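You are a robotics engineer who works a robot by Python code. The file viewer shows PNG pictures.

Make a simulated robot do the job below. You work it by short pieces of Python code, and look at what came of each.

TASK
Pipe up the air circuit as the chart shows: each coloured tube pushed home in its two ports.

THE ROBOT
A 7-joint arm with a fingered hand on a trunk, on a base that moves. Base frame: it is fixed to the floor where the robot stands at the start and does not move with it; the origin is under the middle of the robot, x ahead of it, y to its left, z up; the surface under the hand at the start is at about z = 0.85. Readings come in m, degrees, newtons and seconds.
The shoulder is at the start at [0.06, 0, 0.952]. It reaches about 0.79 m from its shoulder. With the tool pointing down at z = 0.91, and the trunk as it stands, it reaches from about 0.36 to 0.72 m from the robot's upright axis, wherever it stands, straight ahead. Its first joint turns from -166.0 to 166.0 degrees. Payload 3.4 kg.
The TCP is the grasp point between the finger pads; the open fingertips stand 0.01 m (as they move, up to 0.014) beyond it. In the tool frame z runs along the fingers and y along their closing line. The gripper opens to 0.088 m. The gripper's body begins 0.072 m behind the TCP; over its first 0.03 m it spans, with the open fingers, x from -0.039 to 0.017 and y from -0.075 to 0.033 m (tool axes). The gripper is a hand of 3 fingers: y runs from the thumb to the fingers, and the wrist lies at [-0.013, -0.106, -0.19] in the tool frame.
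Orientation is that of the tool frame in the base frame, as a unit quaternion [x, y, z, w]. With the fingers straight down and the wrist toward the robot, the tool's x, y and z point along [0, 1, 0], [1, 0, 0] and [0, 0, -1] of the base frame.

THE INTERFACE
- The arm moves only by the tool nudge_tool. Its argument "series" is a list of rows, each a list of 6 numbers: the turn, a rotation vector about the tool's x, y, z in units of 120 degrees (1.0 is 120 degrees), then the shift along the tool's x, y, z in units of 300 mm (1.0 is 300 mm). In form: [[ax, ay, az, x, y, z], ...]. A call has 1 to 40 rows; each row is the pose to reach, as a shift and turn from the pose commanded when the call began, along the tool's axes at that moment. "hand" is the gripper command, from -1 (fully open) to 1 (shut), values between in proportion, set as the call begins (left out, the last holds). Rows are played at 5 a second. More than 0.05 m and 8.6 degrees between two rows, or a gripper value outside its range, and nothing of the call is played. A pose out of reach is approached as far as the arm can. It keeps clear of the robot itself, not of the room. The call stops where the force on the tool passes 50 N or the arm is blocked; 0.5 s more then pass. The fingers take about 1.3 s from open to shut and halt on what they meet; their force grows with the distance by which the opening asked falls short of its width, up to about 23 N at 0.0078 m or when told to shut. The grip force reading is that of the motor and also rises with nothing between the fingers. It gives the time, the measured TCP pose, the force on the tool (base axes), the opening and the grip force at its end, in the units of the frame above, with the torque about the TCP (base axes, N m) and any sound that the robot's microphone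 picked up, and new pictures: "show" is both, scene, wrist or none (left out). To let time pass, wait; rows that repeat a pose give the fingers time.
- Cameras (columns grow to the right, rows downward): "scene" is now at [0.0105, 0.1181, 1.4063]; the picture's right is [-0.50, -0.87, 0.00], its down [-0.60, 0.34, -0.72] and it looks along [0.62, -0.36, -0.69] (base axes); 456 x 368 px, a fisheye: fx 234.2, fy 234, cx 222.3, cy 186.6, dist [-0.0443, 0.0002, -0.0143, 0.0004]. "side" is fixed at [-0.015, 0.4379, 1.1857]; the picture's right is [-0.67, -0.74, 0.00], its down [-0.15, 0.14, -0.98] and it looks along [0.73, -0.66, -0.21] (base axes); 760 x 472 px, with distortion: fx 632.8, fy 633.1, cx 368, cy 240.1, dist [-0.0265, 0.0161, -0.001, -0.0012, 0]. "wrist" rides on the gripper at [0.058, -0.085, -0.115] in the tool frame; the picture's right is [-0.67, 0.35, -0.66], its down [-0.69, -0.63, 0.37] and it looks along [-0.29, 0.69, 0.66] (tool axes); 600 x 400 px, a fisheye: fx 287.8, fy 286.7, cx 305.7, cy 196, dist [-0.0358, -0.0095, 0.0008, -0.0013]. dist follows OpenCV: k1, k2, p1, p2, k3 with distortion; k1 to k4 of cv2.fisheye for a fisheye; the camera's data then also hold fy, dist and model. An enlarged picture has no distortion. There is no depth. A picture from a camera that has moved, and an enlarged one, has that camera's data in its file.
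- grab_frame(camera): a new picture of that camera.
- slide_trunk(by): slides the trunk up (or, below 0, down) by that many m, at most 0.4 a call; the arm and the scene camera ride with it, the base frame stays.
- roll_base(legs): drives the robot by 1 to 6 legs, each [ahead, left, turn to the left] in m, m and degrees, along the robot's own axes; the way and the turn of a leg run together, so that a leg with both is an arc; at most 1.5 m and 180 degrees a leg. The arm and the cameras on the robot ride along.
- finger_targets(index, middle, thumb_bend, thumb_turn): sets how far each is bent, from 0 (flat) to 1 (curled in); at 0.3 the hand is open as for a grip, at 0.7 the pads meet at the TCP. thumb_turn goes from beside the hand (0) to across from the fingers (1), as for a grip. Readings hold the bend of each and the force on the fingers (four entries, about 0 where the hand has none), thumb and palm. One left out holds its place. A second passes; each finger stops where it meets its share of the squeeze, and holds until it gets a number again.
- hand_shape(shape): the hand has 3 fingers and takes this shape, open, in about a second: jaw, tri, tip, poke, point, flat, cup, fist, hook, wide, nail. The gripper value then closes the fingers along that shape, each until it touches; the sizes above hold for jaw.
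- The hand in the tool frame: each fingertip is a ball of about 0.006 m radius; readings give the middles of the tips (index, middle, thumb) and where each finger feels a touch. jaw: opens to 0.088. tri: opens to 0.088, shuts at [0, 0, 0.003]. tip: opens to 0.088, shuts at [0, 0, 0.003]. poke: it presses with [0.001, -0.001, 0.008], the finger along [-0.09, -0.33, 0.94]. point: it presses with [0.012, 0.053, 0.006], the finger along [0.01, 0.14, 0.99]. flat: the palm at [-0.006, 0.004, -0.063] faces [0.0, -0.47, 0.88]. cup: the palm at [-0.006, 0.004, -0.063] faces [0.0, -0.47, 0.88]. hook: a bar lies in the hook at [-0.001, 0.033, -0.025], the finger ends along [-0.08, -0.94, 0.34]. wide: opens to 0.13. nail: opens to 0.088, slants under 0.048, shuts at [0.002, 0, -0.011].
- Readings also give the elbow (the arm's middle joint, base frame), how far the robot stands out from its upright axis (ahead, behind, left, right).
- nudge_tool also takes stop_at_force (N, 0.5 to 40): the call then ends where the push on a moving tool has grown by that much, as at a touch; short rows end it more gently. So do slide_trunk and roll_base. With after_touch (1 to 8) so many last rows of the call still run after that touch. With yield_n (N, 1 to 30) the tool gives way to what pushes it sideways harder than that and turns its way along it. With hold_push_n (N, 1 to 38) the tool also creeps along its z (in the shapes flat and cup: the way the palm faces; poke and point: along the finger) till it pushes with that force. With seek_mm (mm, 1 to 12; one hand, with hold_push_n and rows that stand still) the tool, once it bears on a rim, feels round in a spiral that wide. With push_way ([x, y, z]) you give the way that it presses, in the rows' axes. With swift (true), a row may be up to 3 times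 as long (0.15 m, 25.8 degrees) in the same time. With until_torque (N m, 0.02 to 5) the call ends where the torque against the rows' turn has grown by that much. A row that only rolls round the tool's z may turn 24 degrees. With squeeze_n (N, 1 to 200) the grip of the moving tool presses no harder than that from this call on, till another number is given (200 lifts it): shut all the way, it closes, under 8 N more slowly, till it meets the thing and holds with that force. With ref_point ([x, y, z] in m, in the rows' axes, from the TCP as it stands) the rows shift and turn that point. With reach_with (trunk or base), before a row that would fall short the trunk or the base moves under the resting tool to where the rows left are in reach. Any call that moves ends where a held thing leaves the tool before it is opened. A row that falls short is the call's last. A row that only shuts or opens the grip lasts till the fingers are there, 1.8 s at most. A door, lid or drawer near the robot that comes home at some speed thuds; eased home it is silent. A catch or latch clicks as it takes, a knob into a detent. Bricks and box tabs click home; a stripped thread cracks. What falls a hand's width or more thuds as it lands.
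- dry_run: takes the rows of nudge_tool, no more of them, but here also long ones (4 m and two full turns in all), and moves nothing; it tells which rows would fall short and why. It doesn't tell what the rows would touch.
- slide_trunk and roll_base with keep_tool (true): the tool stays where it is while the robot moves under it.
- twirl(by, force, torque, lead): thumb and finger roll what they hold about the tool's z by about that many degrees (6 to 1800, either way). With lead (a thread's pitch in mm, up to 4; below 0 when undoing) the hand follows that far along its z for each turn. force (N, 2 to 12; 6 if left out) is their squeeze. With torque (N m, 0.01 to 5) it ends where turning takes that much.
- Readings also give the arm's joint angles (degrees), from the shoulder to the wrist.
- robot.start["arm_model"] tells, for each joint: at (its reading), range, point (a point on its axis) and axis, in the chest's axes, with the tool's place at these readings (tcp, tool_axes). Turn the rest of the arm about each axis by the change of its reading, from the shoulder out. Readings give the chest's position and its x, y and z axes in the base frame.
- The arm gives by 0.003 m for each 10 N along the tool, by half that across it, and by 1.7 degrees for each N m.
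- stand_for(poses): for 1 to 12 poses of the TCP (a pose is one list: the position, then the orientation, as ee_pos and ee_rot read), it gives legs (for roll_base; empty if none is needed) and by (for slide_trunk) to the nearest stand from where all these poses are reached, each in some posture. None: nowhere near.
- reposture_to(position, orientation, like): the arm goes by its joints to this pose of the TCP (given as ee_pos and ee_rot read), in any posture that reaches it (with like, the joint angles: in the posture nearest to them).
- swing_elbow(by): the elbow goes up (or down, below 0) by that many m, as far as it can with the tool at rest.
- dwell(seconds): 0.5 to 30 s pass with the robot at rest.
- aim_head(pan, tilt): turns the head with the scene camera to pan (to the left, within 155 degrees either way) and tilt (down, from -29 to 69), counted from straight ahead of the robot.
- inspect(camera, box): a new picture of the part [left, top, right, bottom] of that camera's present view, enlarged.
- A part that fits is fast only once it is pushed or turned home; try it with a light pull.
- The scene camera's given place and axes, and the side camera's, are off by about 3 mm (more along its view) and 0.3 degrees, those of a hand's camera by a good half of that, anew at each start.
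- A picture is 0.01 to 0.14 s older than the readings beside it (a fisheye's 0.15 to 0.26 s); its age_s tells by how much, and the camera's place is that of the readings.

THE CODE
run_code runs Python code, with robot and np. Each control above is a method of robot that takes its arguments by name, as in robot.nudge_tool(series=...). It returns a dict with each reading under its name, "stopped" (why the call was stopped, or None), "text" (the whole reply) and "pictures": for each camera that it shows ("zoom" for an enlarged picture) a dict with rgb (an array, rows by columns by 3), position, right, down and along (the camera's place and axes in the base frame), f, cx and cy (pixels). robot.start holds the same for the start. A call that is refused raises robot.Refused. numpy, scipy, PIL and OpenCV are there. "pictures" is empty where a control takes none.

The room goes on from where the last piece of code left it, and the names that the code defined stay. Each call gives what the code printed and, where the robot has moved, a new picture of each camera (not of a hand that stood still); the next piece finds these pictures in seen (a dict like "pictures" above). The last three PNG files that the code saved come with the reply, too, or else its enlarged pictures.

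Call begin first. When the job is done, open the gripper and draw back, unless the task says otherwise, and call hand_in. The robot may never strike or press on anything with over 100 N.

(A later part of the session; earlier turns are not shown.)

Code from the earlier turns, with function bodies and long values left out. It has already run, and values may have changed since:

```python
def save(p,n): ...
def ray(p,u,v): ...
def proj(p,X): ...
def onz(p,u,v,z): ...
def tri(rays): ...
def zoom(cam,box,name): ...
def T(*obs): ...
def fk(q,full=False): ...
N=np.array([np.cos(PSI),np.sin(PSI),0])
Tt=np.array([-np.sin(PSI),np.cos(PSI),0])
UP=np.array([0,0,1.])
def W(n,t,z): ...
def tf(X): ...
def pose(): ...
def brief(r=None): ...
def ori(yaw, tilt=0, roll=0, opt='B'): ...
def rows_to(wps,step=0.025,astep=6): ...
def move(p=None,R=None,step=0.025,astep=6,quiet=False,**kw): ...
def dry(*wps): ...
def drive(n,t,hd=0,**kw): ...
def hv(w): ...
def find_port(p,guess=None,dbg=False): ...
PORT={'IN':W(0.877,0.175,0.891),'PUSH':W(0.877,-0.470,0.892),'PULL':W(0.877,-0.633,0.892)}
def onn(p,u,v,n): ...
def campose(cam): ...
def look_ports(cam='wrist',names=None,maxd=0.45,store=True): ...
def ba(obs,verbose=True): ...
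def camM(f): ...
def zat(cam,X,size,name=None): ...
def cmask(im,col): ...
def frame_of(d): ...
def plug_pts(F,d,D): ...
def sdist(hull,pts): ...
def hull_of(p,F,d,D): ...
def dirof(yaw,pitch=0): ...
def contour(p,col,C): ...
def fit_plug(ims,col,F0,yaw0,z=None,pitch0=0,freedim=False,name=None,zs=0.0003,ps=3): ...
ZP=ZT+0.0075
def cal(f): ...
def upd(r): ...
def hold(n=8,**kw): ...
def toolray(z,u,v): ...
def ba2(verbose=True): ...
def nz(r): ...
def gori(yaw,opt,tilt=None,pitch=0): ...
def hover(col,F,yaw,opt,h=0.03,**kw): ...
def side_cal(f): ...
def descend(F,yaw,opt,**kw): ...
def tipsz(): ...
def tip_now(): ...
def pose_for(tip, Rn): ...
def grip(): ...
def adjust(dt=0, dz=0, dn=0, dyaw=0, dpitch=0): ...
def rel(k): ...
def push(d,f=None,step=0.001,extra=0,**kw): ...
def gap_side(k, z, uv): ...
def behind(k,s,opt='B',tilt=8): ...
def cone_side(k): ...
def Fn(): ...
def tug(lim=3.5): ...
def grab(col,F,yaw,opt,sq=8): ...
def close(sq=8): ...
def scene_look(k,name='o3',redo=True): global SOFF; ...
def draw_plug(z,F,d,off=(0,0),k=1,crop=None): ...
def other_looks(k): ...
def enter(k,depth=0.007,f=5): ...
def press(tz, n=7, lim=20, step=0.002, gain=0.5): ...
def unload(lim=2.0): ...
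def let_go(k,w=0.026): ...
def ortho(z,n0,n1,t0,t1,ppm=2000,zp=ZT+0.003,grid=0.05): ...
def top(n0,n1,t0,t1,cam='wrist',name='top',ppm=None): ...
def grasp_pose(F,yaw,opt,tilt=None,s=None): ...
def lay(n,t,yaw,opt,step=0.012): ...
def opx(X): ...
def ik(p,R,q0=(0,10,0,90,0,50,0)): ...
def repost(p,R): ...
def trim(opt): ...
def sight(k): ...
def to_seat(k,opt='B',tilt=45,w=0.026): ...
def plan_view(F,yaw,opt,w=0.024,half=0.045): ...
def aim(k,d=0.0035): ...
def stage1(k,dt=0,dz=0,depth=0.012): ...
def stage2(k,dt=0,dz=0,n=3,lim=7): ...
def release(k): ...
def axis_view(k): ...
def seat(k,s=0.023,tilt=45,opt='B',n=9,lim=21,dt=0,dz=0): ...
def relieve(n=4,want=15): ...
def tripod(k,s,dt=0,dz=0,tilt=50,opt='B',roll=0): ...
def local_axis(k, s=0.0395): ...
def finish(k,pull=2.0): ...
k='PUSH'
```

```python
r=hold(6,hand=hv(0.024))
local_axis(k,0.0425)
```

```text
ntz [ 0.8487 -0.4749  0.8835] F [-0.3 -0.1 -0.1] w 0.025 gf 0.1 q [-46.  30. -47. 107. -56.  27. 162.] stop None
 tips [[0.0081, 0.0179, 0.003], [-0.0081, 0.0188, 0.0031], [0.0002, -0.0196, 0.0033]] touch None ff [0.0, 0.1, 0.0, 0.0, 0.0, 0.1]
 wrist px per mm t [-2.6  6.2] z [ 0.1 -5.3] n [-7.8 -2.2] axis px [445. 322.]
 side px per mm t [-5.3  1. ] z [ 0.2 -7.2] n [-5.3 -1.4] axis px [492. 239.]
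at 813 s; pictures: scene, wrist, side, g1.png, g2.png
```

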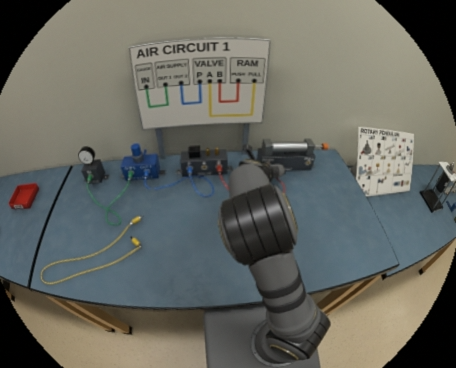

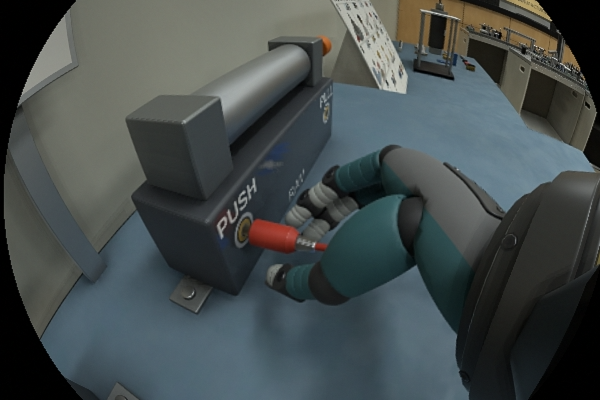

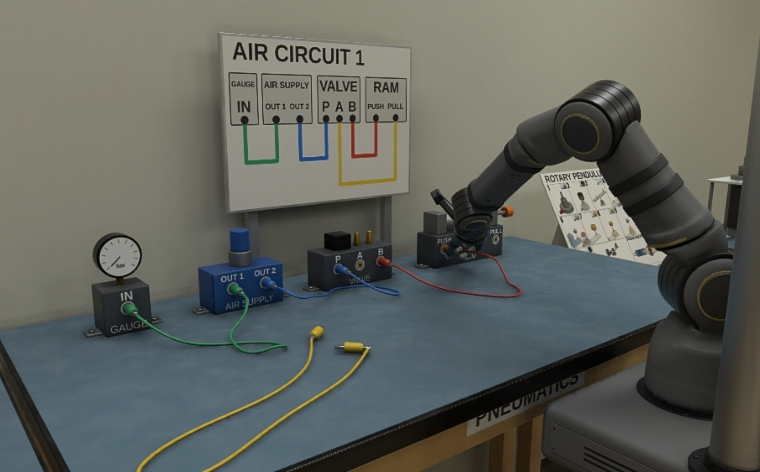

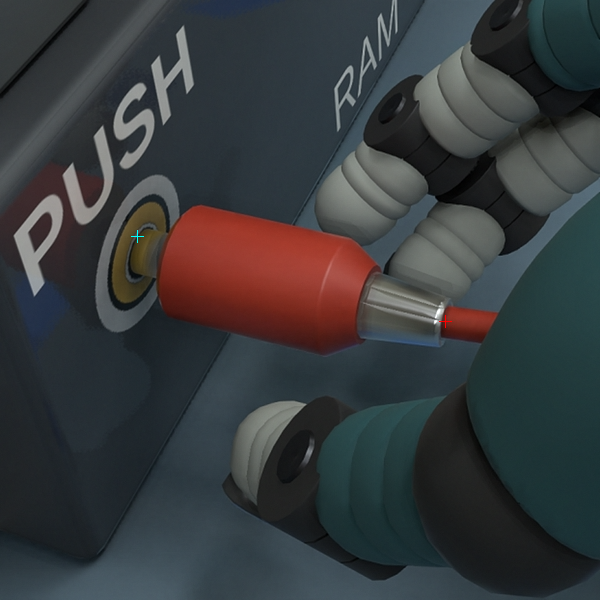

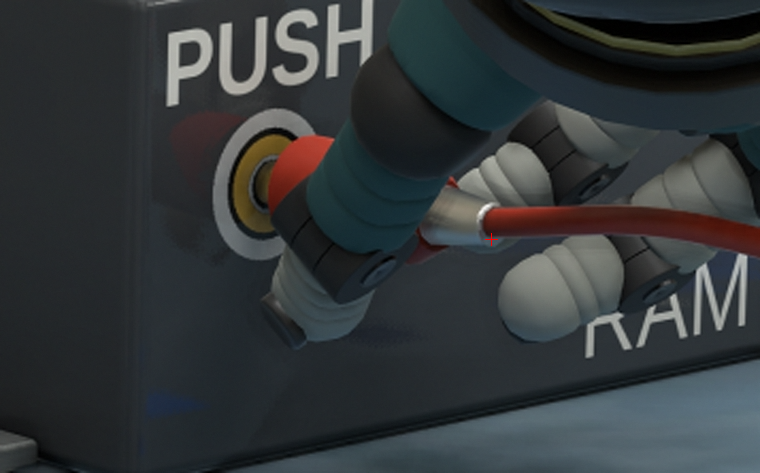

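```python
tripod(k,0.0262,1.0,0.0,tilt=46,opt='A')
r=hold(8,hand=1,squeeze_n=10); grip()
local_axis(k,0.042)
```

```text
ntz [ 0.8508 -0.4744  0.893 ] F [ 0.5 -0.2 -0.1] w 0.025 gf 0.2 q [-46.  29. -48. 107. -56.  27. 161.] stop None
ntz [ 0.8513 -0.4754  0.8921] F [ 0.8 -0.2  0.1] w 0.025 gf 0.1 q [-46.  30. -48. 106. -56.  27. 162.] stop None
ntz [ 0.851  -0.4759  0.8917] F [ 0.3 -0.1  0. ] w 0.008 gf 7.0 q [-46.  30. -48. 107. -56.  27. 162.] stop None
 tips [[0.007, 0.0104, 0.0039], [-0.0067, 0.0079, 0.0034], [-0.0001, -0.0111, 0.003]] touch [[0.006, 0.0074, 0.0036], [-0.0031, 0.0049, 0.0028], [0.001, -0.0082, 0.0015]] ff [4.3, 2.6, 0.0, 0.0, 6.5, 0.0]
 w 0.008 tips [[0.007, 0.0104, 0.0039], [-0.0067, 0.0079, 0.0034], [-0.0001, -0.0111, 0.003]] touch [[0.006, 0.0074, 0.0036], [-0.0031, 0.0049, 0.0028], [0.001, -0.0082, 0.0015]] ff [4.3, 2.6, 0.0, 0.0, 6.5, 0.0]
 wrist px per mm t [-2.6  6.3] z [ 0. -5.] n [-7.7 -2.2] axis px [438. 317.]
 side px per mm t [-5.3  1. ] z [ 0.2 -7.2] n [-5.3 -1.4] axis px [489. 239.]
at 819 s; pictures: scene, wrist, side, g1.png, g2.png
```

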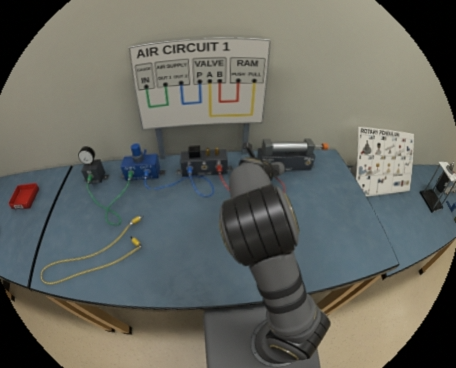

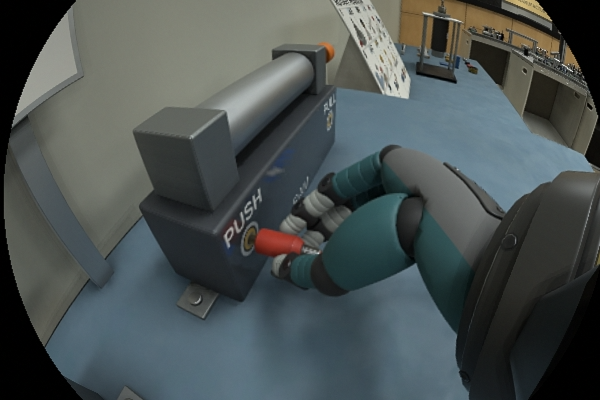

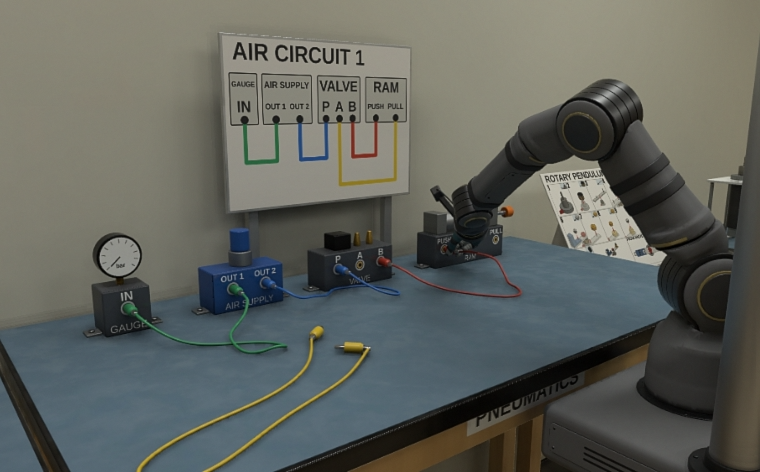

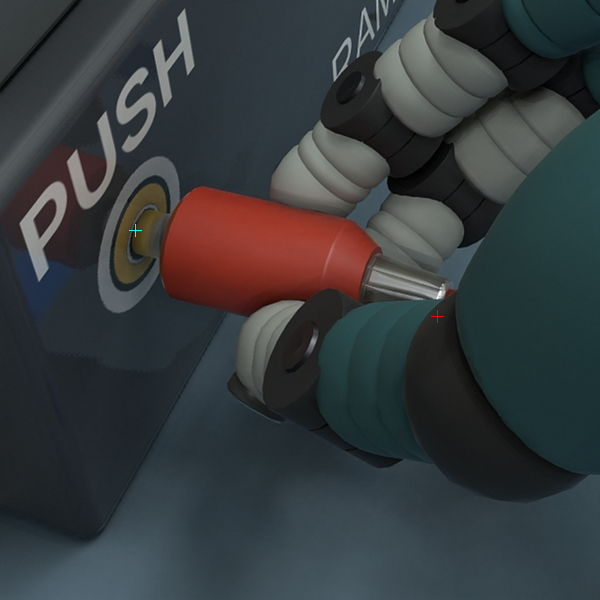

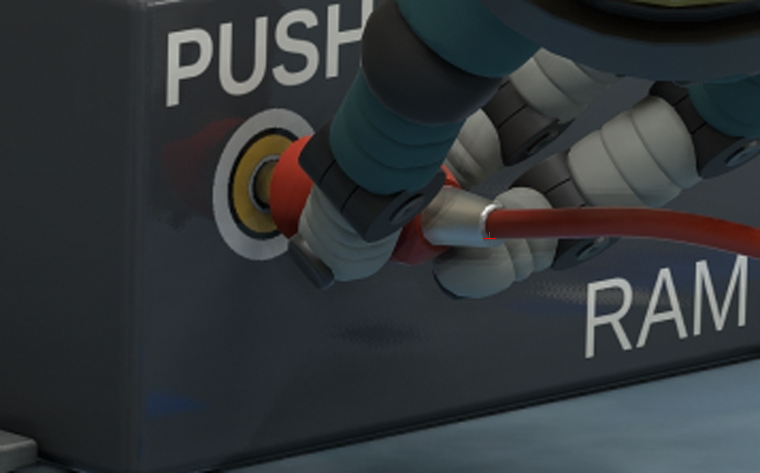

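```python
r=push(Tt*0.0018-UP*0.0012,f=5,step=0.0006,extra=2)
r=hold(5,hand=hv(0.022))
p,R=pose()
move(W(0.8513,-0.4738,0.8922),R,step=0.002)
r=hold(8,hand=1,squeeze_n=10); grip()
local_axis(k,0.042)
```

```text
ntz [ 0.8506 -0.4735  0.8906] F [-1.7 -1.   0.5] w 0.0095 gf 7.6 q [-46.  30. -48. 106. -56.  27. 162.] stop None
ntz [ 0.8509 -0.473   0.8904] F [ 0.  -0.1 -0.4] w 0.0205 gf 0.1 q [-46.  30. -48. 106. -56.  27. 162.] stop None
 tips [[0.0075, 0.0167, 0.0047], [-0.0066, 0.0173, 0.0028], [0.0005, -0.0167, 0.0027]] touch None ff [0.0, 0.0, 0.1, 0.0, 0.1, 0.0]
ntz [ 0.8533 -0.4733  0.8915] F [ 0.2 -0.2 -0.4] w 0.0205 gf 0.1 q [-46.  30. -47. 106. -56.  27. 161.] stop None
ntz [ 0.8533 -0.4736  0.8916] F [-0.1 -0.2  0.1] w 0.0079 gf 10.2 q [-46.  30. -48. 106. -56.  27. 161.] stop None
 tips [[0.0075, 0.0103, 0.0041], [-0.008, 0.0091, 0.0023], [0.0002, -0.0112, 0.0026]] touch [[0.0068, 0.0062, 0.0054], [-0.0054, 0.0058, 0.0019], [-0.0002, -0.0076, 0.0034]] ff [6.1, 3.3, 0.0, 0.0, 9.0, 0.0]
 w 0.0079 tips [[0.0075, 0.0103, 0.0041], [-0.008, 0.0091, 0.0023], [0.0002, -0.0112, 0.0026]] touch [[0.0068, 0.0062, 0.0054], [-0.0054, 0.0058, 0.0019], [-0.0002, -0.0076, 0.0034]] ff [6.1, 3.3, 0.0, 0.0, 9.0, 0.0]
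 wrist px per mm t [-2.5  6.4] z [ 0.1 -5.1] n [-7.8 -2.2] axis px [436. 317.]
 side px per mm t [-5.3  1. ] z [ 0.2 -7.2] n [-5.3 -1.4] axis px [489. 239.]
at 826 s; pictures: scene, wrist, side, g1.png, g2.png
```

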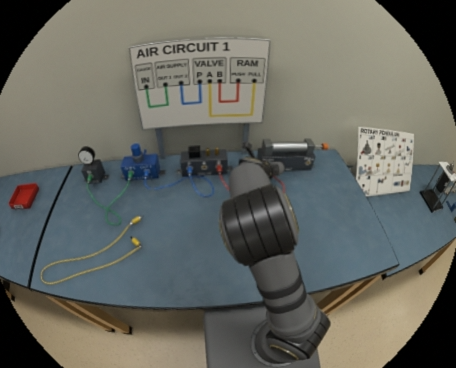

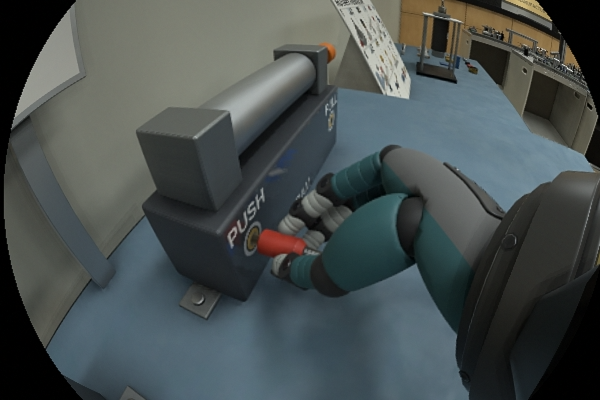

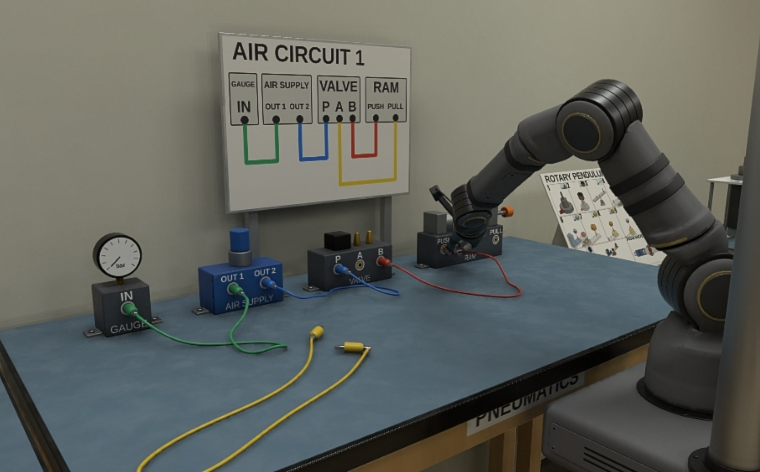

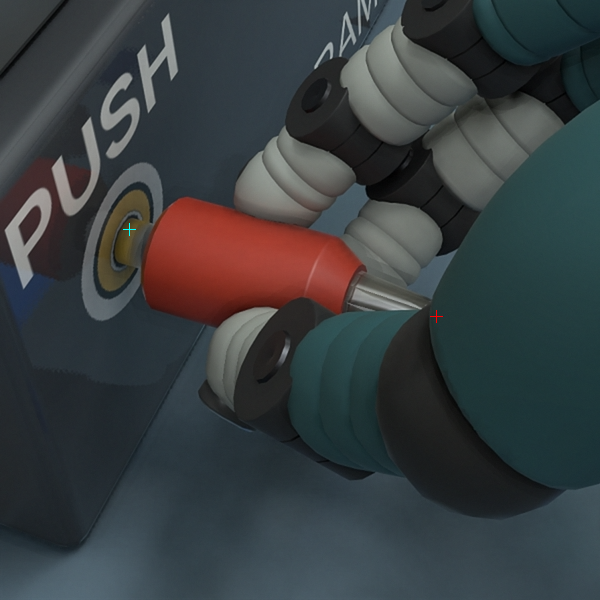

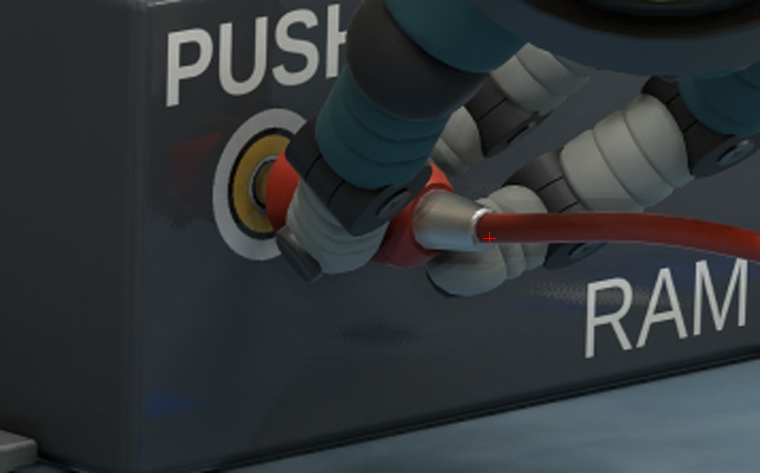

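```python
r=hold(5,hand=hv(0.022))
r=push(UP*0.0015-N*0.001+Tt*0.0003,f=5,step=0.0006,extra=2)
r=hold(8,hand=1,squeeze_n=12); grip()
local_axis(k,0.041)
```

```text
ntz [ 0.8534 -0.4734  0.8916] F [0.4 0.1 0. ] w 0.0221 gf 0.1 q [-46.  30. -47. 106. -56.  27. 161.] stop None
 tips [[0.0064, 0.0165, 0.0032], [-0.0072, 0.0174, 0.0038], [0.0, -0.018, 0.0032]] touch None ff [0.0, 0.1, 0.0, 0.0, 0.0, 0.1]
ntz [ 0.8508 -0.4735  0.8931] F [-0.4  0.6  0.9] w 0.0221 gf 0.0 q [-46.  30. -48. 106. -56.  27. 162.] stop None
ntz [ 0.8504 -0.4734  0.8932] F [-1.4  0.6 -0.7] w 0.0082 gf 10.9 q [-47.  30. -48. 107. -56.  27. 162.] stop None
 tips [[0.0076, 0.0092, 0.0034], [-0.0076, 0.0096, 0.0037], [-0.0003, -0.0102, 0.002]] touch [[0.0058, 0.007, 0.0036], [-0.0049, 0.0058, 0.0038], [0.0001, -0.0072, 0.0037]] ff [3.8, 5.7, 0.0, 0.1, 10.2, 0.0]
 w 0.0082 tips [[0.0076, 0.0092, 0.0034], [-0.0076, 0.0096, 0.0037], [-0.0003, -0.0102, 0.002]] touch [[0.0058, 0.007, 0.0036], [-0.0049, 0.0058, 0.0038], [0.0001, -0.0072, 0.0037]] ff [3.8, 5.7, 0.0, 0.1, 10.2, 0.0]
 wrist px per mm t [-2.6  6.3] z [ 0.  -5.1] n [-7.7 -2.2] axis px [430. 317.]
 side px per mm t [-5.3  1. ] z [ 0.2 -7.2] n [-5.3 -1.4] axis px [484. 237.]
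at 832 s; pictures: scene, wrist, side, g1.png, g2.png
```

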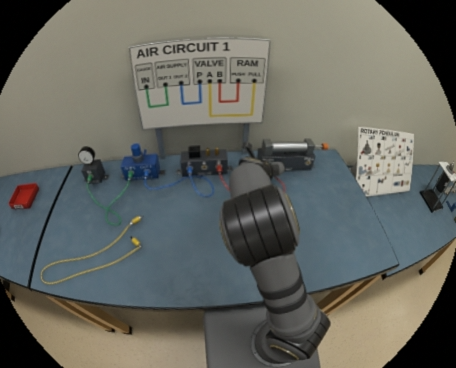

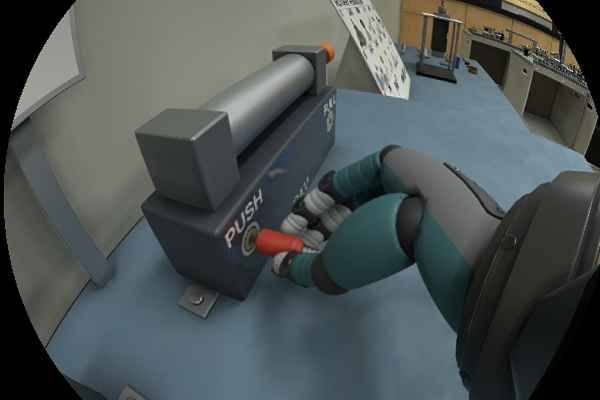

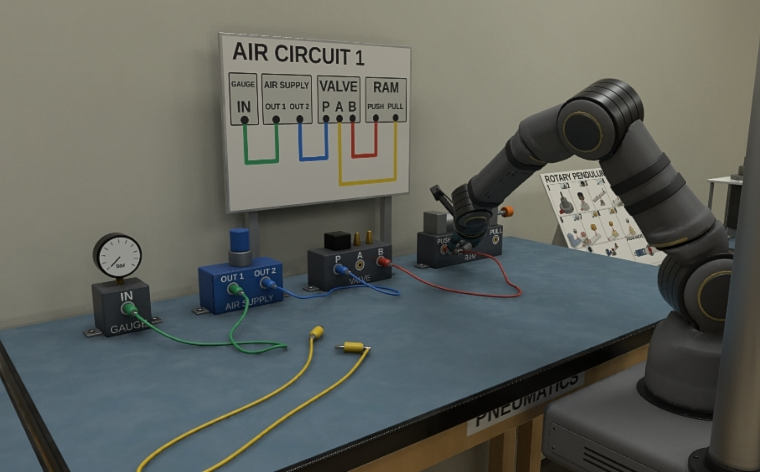

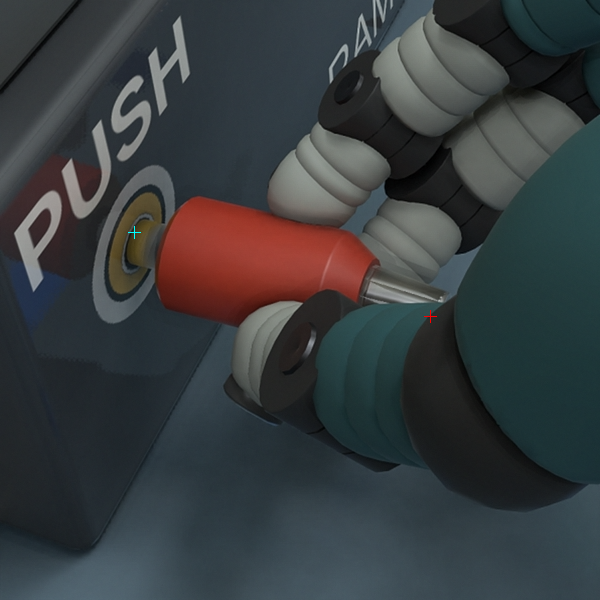

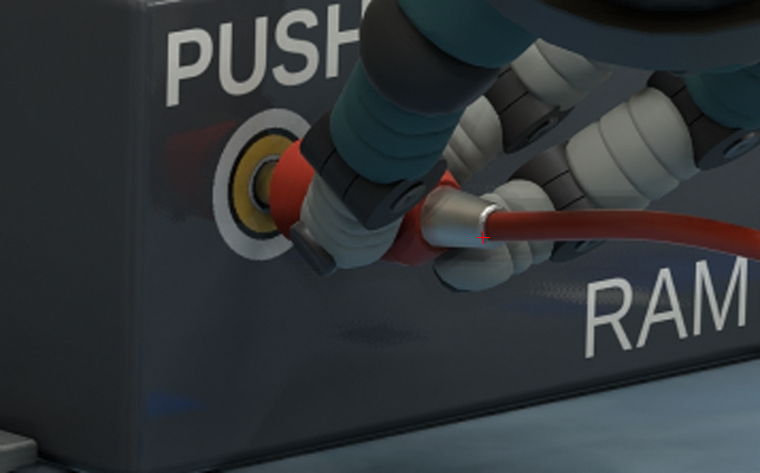

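```python
r=push(Tt*0.002-UP*0.0016+N*0.0008,f=6,step=0.0006,extra=1)
r=hold(6,hand=1,squeeze_n=22); grip()
local_axis(k,0.0415)
```

```text
ntz [ 0.8503 -0.4712  0.8913] F [-2.8 -2.   0.8] w 0.007 gf 12.2 q [-47.  30. -48. 106. -56.  28. 162.] stop None
ntz [ 0.8505 -0.4727  0.892 ] F [-4.3 -1.8 -0.2] w 0.0058 gf 22.2 q [-47.  30. -48. 107. -56.  28. 162.] stop None
 tips [[0.0073, 0.0099, 0.0027], [-0.0048, 0.008, 0.0031], [0.0012, -0.0101, 0.0032]] touch [[0.0055, 0.0077, 0.0038], [-0.0027, 0.0062, 0.0023], [0.0013, -0.0077, 0.0033]] ff [11.9, 21.0, 0.0, 0.1, 23.2, 0.0]
 w 0.0058 tips [[0.0073, 0.0099, 0.0027], [-0.0048, 0.008, 0.0031], [0.0012, -0.0101, 0.0032]] touch [[0.0055, 0.0077, 0.0038], [-0.0027, 0.0062, 0.0023], [0.0013, -0.0077, 0.0033]] ff [11.9, 21.0, 0.0, 0.1, 23.2, 0.0]
 wrist px per mm t [-2.6  6.3] z [ 0.  -5.2] n [-7.8 -2.2] axis px [436. 318.]
 side px per mm t [-5.3  1. ] z [ 0.2 -7.2] n [-5.3 -1.4] axis px [487. 238.]
at 835 s; pictures: scene, wrist, side, g1.png, g2.png
```

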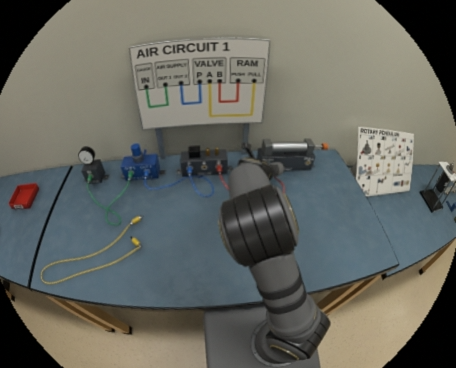

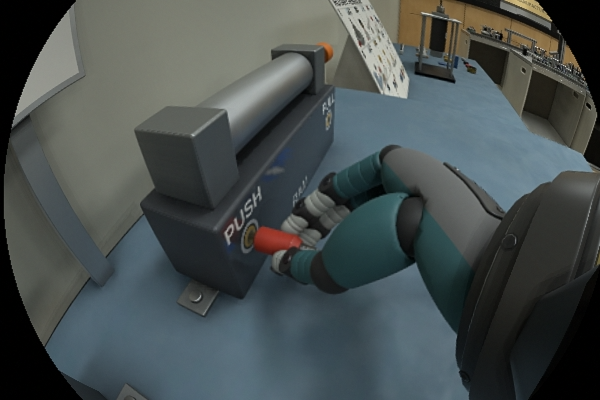

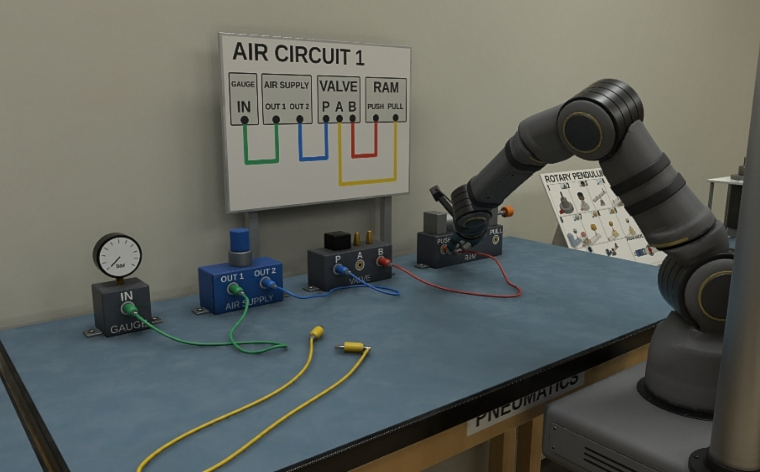

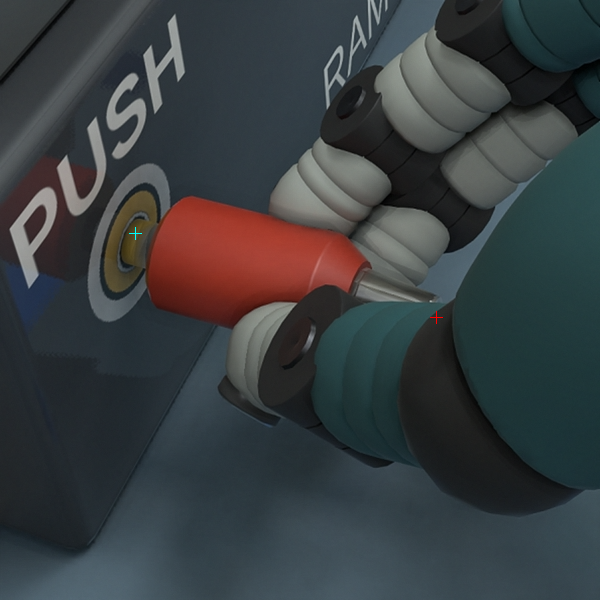

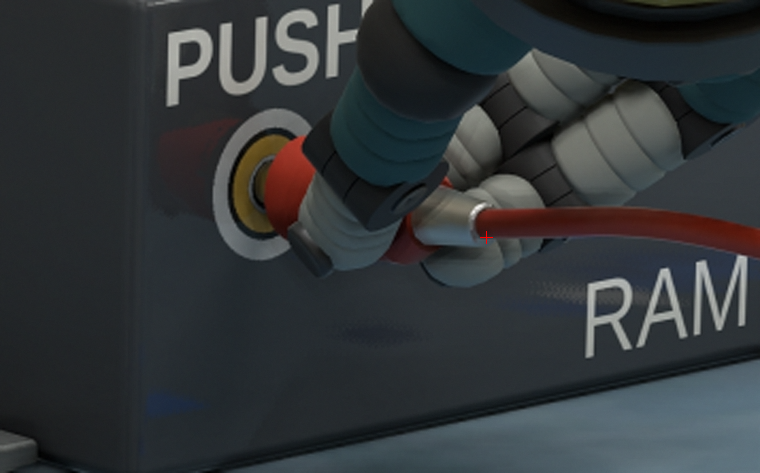

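```python
r=push(-UP*0.0012,f=6,step=0.0006,extra=1)
r=push(N*0.014+Tt*0.0008-UP*0.0022,f=22,step=0.001,extra=1); print('snap' in r['text']); grip(); local_axis(k,0.0355)
```

```text
ntz [ 0.8498 -0.4717  0.8921] F [-3.6 -2.8  0.2] w 0.0058 gf 22.2 q [-47.  30. -48. 107. -56.  28. 162.] stop None
>> heard: snap
ntz [ 0.8586 -0.4726  0.8906] F [-18.   -3.6   2.9] w 0.0064 gf 22.5 q [-44.  32. -46. 104. -54.  28. 160.] stop None
True
 w 0.0064 tips [[0.0056, 0.0101, 0.0022], [-0.0049, 0.0089, 0.0044], [-0.0005, -0.0092, 0.0021]] touch [[0.0054, 0.0066, 0.0028], [-0.0042, 0.0056, 0.0034], [0.0005, -0.0071, 0.0021]] ff [14.2, 18.6, 0.0, 0.0, 24.5, 0.0]
 wrist px per mm t [-2.5  6.3] z [ 0.1 -5.2] n [-7.8 -2.1] axis px [383. 305.]
 side px per mm t [-5.3  1. ] z [ 0.2 -7.2] n [-5.3 -1.3] axis px [455. 230.]
at 839 s; pictures: scene, wrist, side, g1.png, g2.png
```

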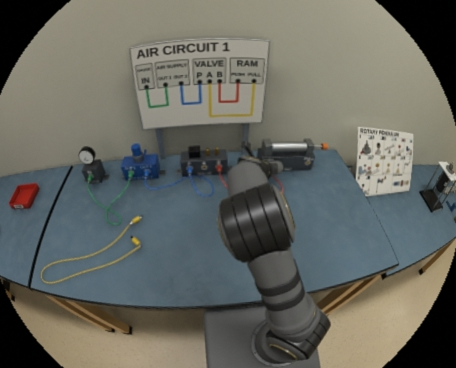

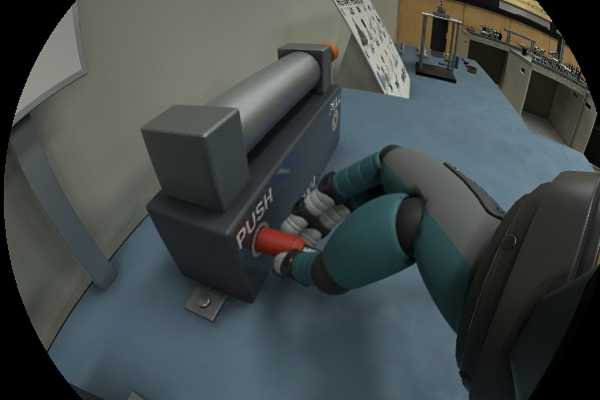

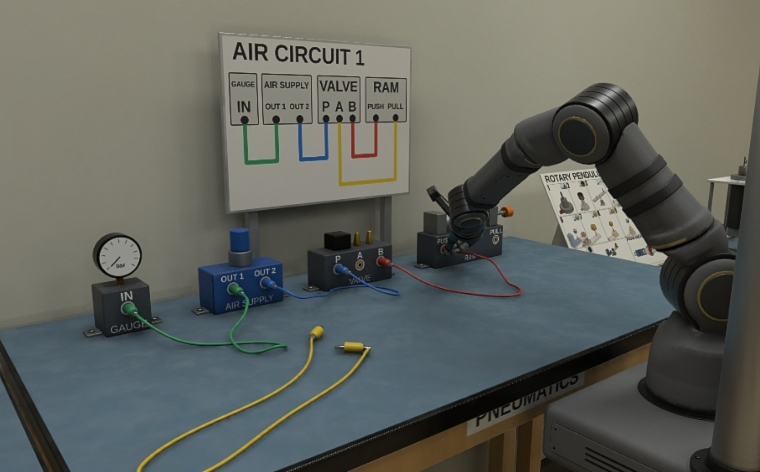

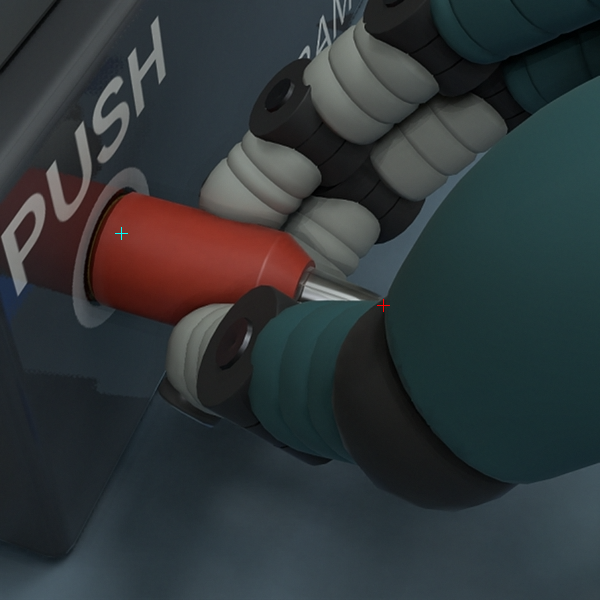

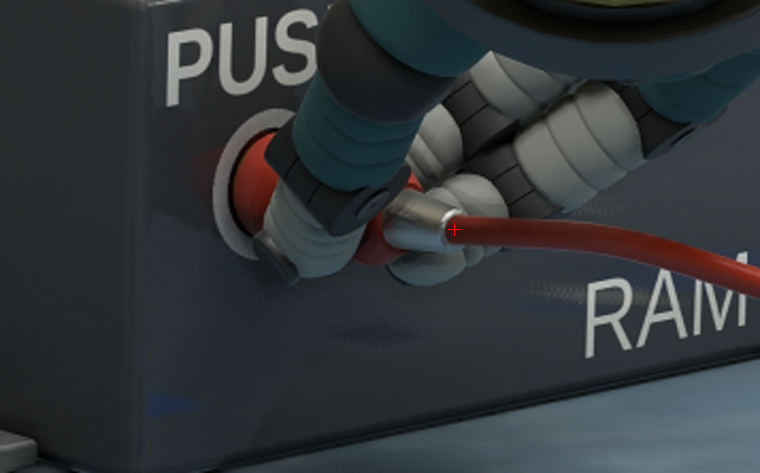

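```python
r=push(N*0.002-Tt*0.0008+UP*0.0004,f=8,step=0.001,extra=1)
finish(k,1.0)
```

```text
ntz [ 0.8603 -0.4743  0.8901] F [-20.7  -0.6   2.2] w 0.0063 gf 22.0 q [-44.  32. -46. 103. -54.  28. 160.] stop None
ntz [ 0.8592 -0.4721  0.8895] F [-6.5 -2.8  0.9] w 0.0062 gf 21.6 q [-45.  32. -46. 104. -54.  28. 160.] stop None
ntz [ 0.8579 -0.4733  0.89  ] F [-1.  -4.2  2. ] w 0.0063 gf 21.4 q [-45.  32. -47. 104. -55.  27. 161.] stop None
ntz [ 0.8578 -0.4732  0.89  ] F [ 1.7 -1.9  3.2] w 0.0063 gf 22.2 q [-45.  32. -46. 104. -55.  28. 160.] stop None
pull held 1.7
ntz [ 0.8578 -0.4725  0.8893] F [-0.4 -0.4  0. ] w 0.0262 gf 0.1 q [-45.  32. -46. 104. -55.  28. 160.] stop None
 tips [[0.0069, 0.0187, 0.0027], [-0.0067, 0.0188, 0.003], [-0.0001, -0.0194, 0.0024]] touch None ff [0.1, 0.0, 0.1, 0.0, 0.1, 0.0]
ntz [ 0.8417 -0.4744  0.9361] F [ 1.6 -0.2  0.2] w 0.0262 gf 0.0 q [-48.  22. -48. 106. -55.  33. 154.] stop None
at 848 s; pictures: scene, wrist, side, g2.png, g1.png
```

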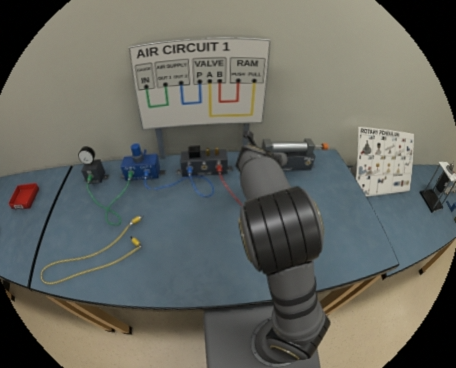

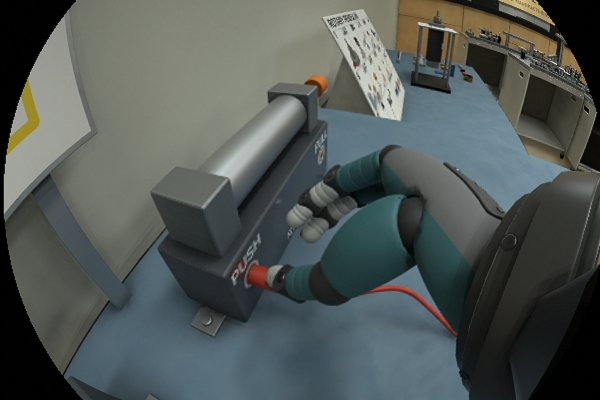

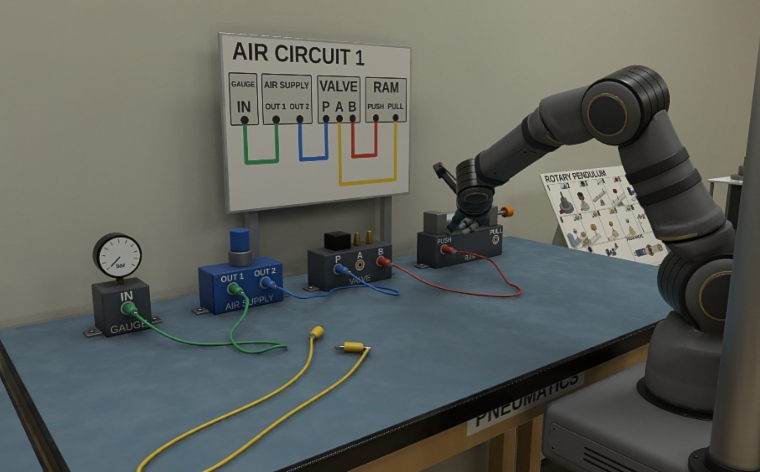

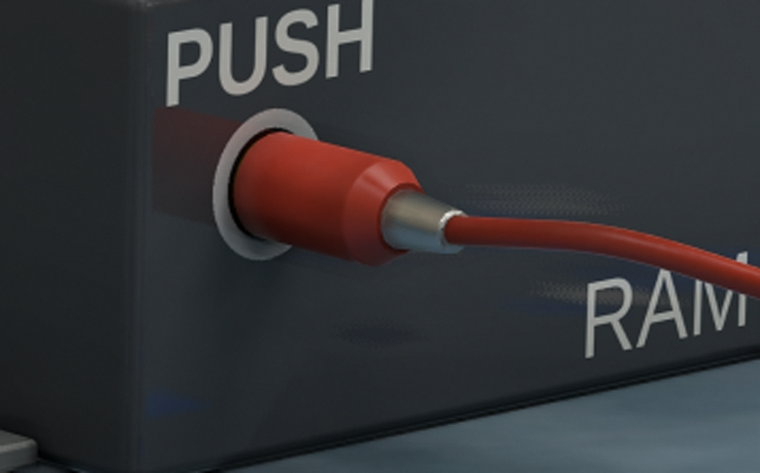

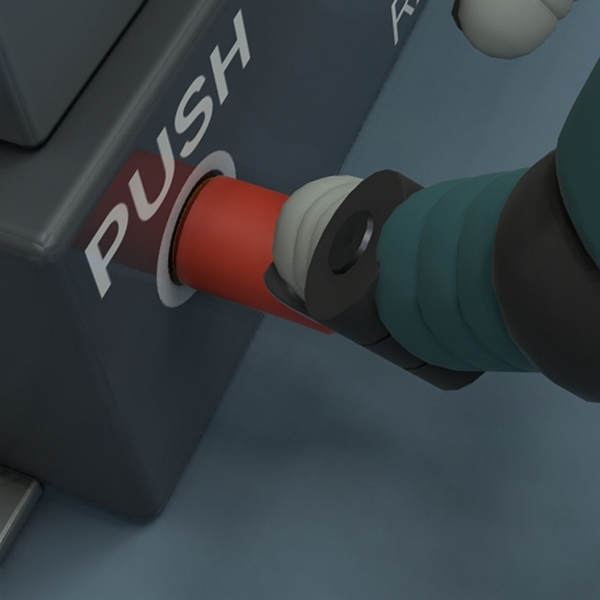

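```python
upd(robot.hand_shape(shape='jaw'))
p,R=pose()
move(W(0.80,-0.474,1.02),R,hand=hv(0.029))
move(W(0.79,-0.42,1.03),gori(0,'A'))
move(W(0.80,-0.33,1.03),gori(90,'A'))
drive(0.256,-0.36)
z=zoom('side',[290,310,390,372],'a1')
```

```text
ntz [ 0.8009 -0.4733  1.0175] F [ 0.3  0.6 -0.6] w 0.0272 gf 0.0 q [-55.   2. -48. 108. -60.  49. 147.] stop None
ntz [ 0.7902 -0.418   1.0325] F [ 0.3 -0.3 -0.2] w 0.028 gf 0.1 q [-38.  31. -40.  61. -21.  90.  94.] stop None
ntz [ 0.8014 -0.3306  1.028 ] F [-1.1  0.6  0.1] w 0.028 gf 0.1 q [-31.   7. -26.  89.   5.  44.   6.] stop None
base [ 0.2592 -0.3661] -4.9 None
at 858 s; pictures: scene, wrist, side, a1.png
```

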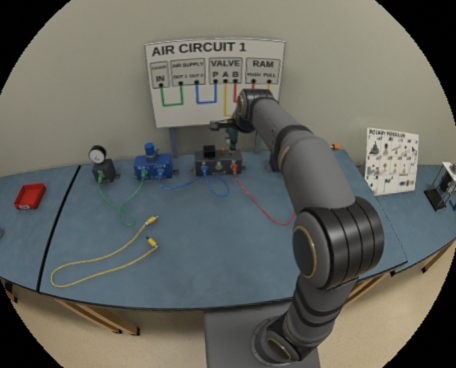

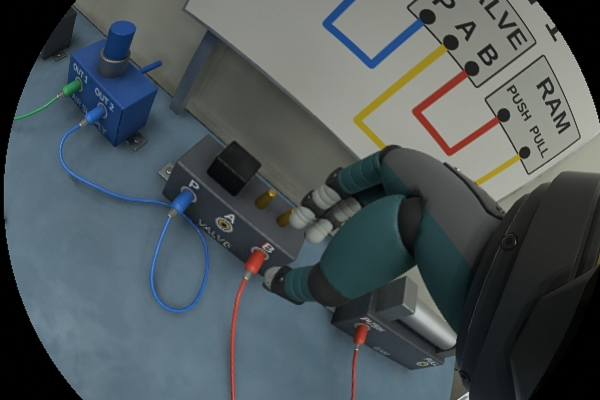

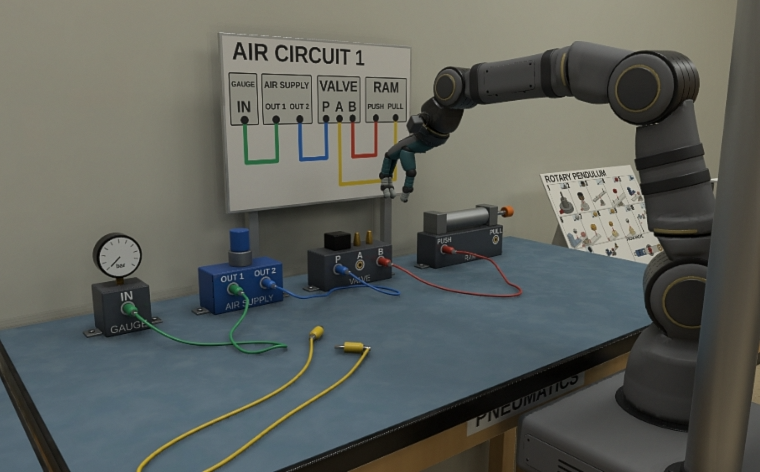

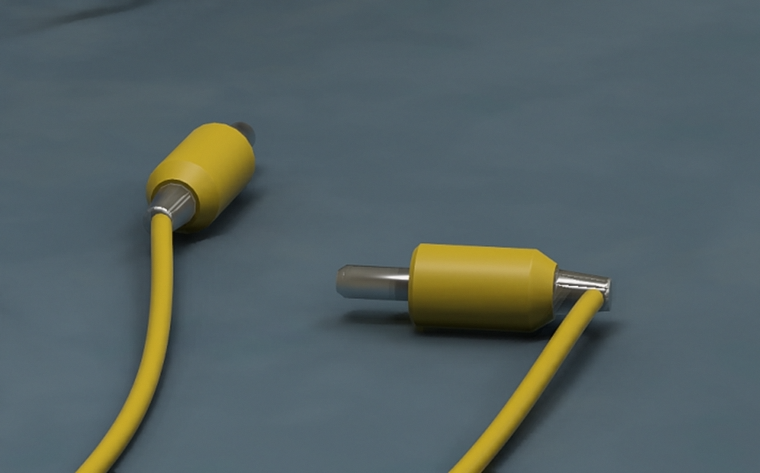

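```python
zc=side_cal(z)
def sp(u,v): return tf(onz(zc,u,v,ZP))
for nm,uv in dict(y1tip=(243,134),y1front=(222,153),y1cone=(160,216),y2tip=(338,281),y2front=(413,284),y2cone=(608,293)).items(): print(nm,np.round(sp(*uv),4))
a,b=sp(243,134),sp(160,216); yaw=np.degrees(np.arctan2(a[1]-b[1],a[0]-b[0])); print(yaw)
f=b+(a-b)/np.linalg.norm(a-b)*0.0352
F=W(f[0],f[1],ZP); print(np.round(f,4))
a2,b2=sp(338,281),sp(608,293); yaw2=np.degrees(np.arctan2(a2[1]-b2[1],a2[0]-b2[0])); f2=b2+(a2-b2)/np.linalg.norm(a2-b2)*0.0352; print(yaw2,f2)
pg,Rg=grasp_pose(F,yaw,'B')
print(dry((W(0.74,-0.12,1.0),Rg),(pg+UP*0.07,Rg),(pg,Rg)))
```

```text
y1tip [ 0.7076 -0.0567  0.857 ]
y1front [ 0.7011 -0.0475  0.857 ]
y1cone [ 0.6793 -0.0196  0.857 ]
y2tip [ 0.6318 -0.0279  0.857 ]
y2front [ 0.6223 -0.038   0.857 ]
y2cone [ 0.5974 -0.0636  0.857 ]
-52.67118245389412
[ 0.7007 -0.0476  0.857 ]
46.098530070863546 [ 0.6218 -0.0383  0.857 ]
every row is in reach
fingertips at the last pose, as now bent (base frame): [[0.702, -0.08, 0.859], [0.709, -0.092, 0.861], [0.67, -0.107, 0.858]]
at 858 s; pictures: scene, wrist, side
```

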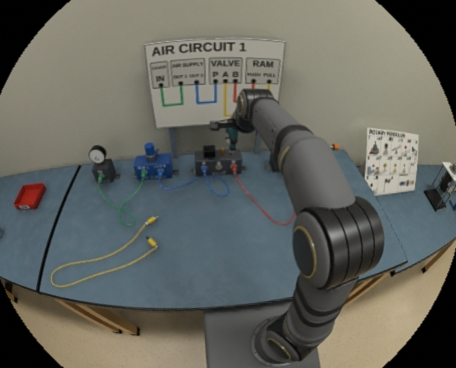

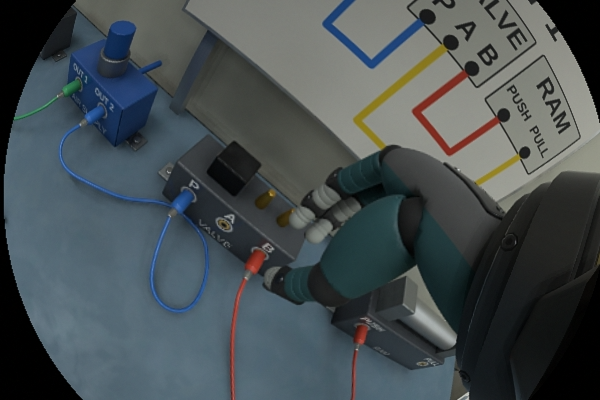

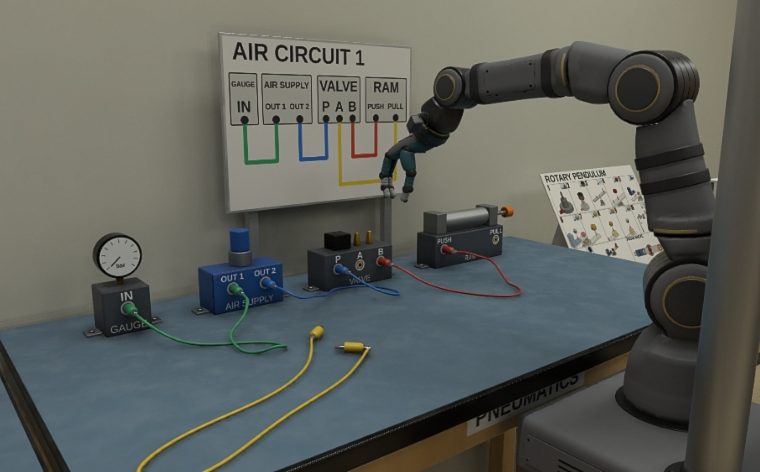

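```python
move(W(0.74,-0.12,1.0),Rg)
move(pg+UP*0.07,Rg)
F,yaw=hover('yellow',F,yaw,'B')
```

```text
ntz [ 0.7382 -0.1188  1.001 ] F [-0.1 -0.3  0.5] w 0.028 gf 0.1 q [-41.   6. -13.  95.   4.  39. -14.] stop None
ntz [ 0.6944 -0.0373  0.9294] F [-0.8  0.   1.1] w 0.028 gf 0.1 q [-52.  11. -11. 102. -13.  28.  12.] stop None
ntz [ 0.6973 -0.0422  0.8917] F [-0.6 -0.4 -0.5] w 0.028 gf 0.1 q [-52.  14. -11. 106. -14.  22.  14.] stop None
F [ 0.6988 -0.0461  0.8569] yaw -51.8 pitch 0.0 cost 1.9
at 863 s; pictures: scene, wrist, side, hv.png
```

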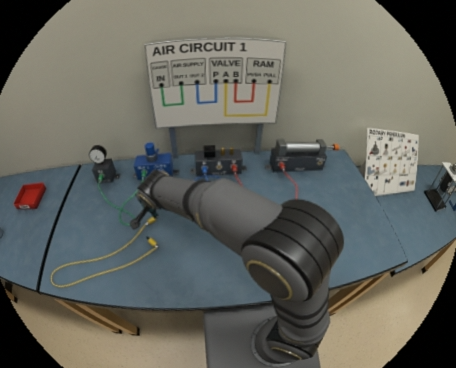

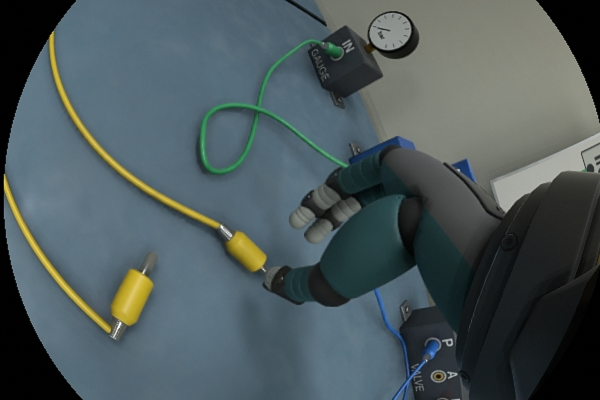

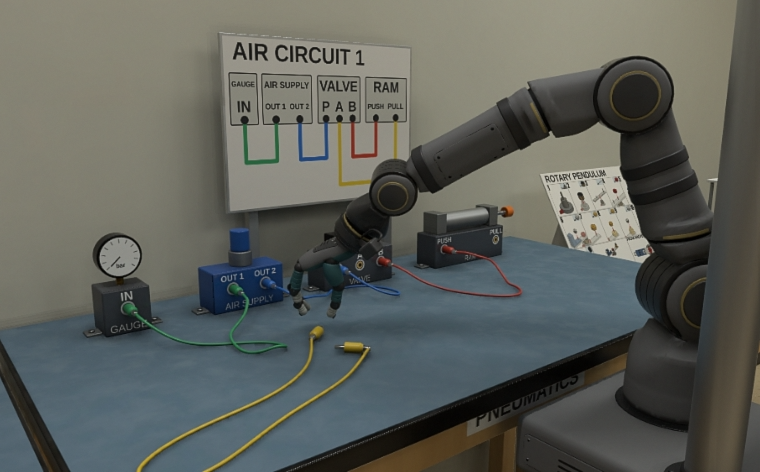

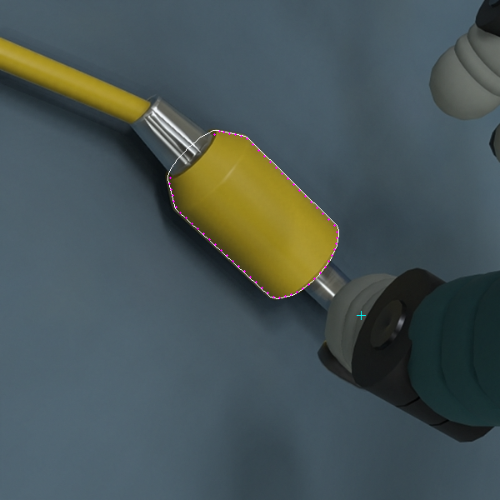

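```python
grab('yellow',F,yaw,'B')
```

```text
ntz [ 0.6905 -0.0356  0.8618] F [-0.5  0.6  2. ] w 0.0282 gf 0.1 q [-54.  17. -12. 108. -17.  17.  18.] stop stopped in row 11: the force on the tool changed by as much as was asked; the commanded pose now lies on the row's line, as far along as the tool got
 tips [[0.0047, 0.0198, 0.0044], [-0.0087, 0.0202, 0.0039], [-0.0007, -0.0206, 0.0027]] touch [None, None, [0.0035, -0.0247, 0.0098]] ff [0.1, 0.0, 0.0, 0.1, 1.5, 0.1]
F [ 0.6985 -0.0468  0.8575] yaw -52.5 pitch 0.0 cost 8.1 
 F in tool [-0.0133 -0.0008  0.0058] yaw -52.535311348944916
at 866 s; pictures: scene, wrist, side, g0.png
```

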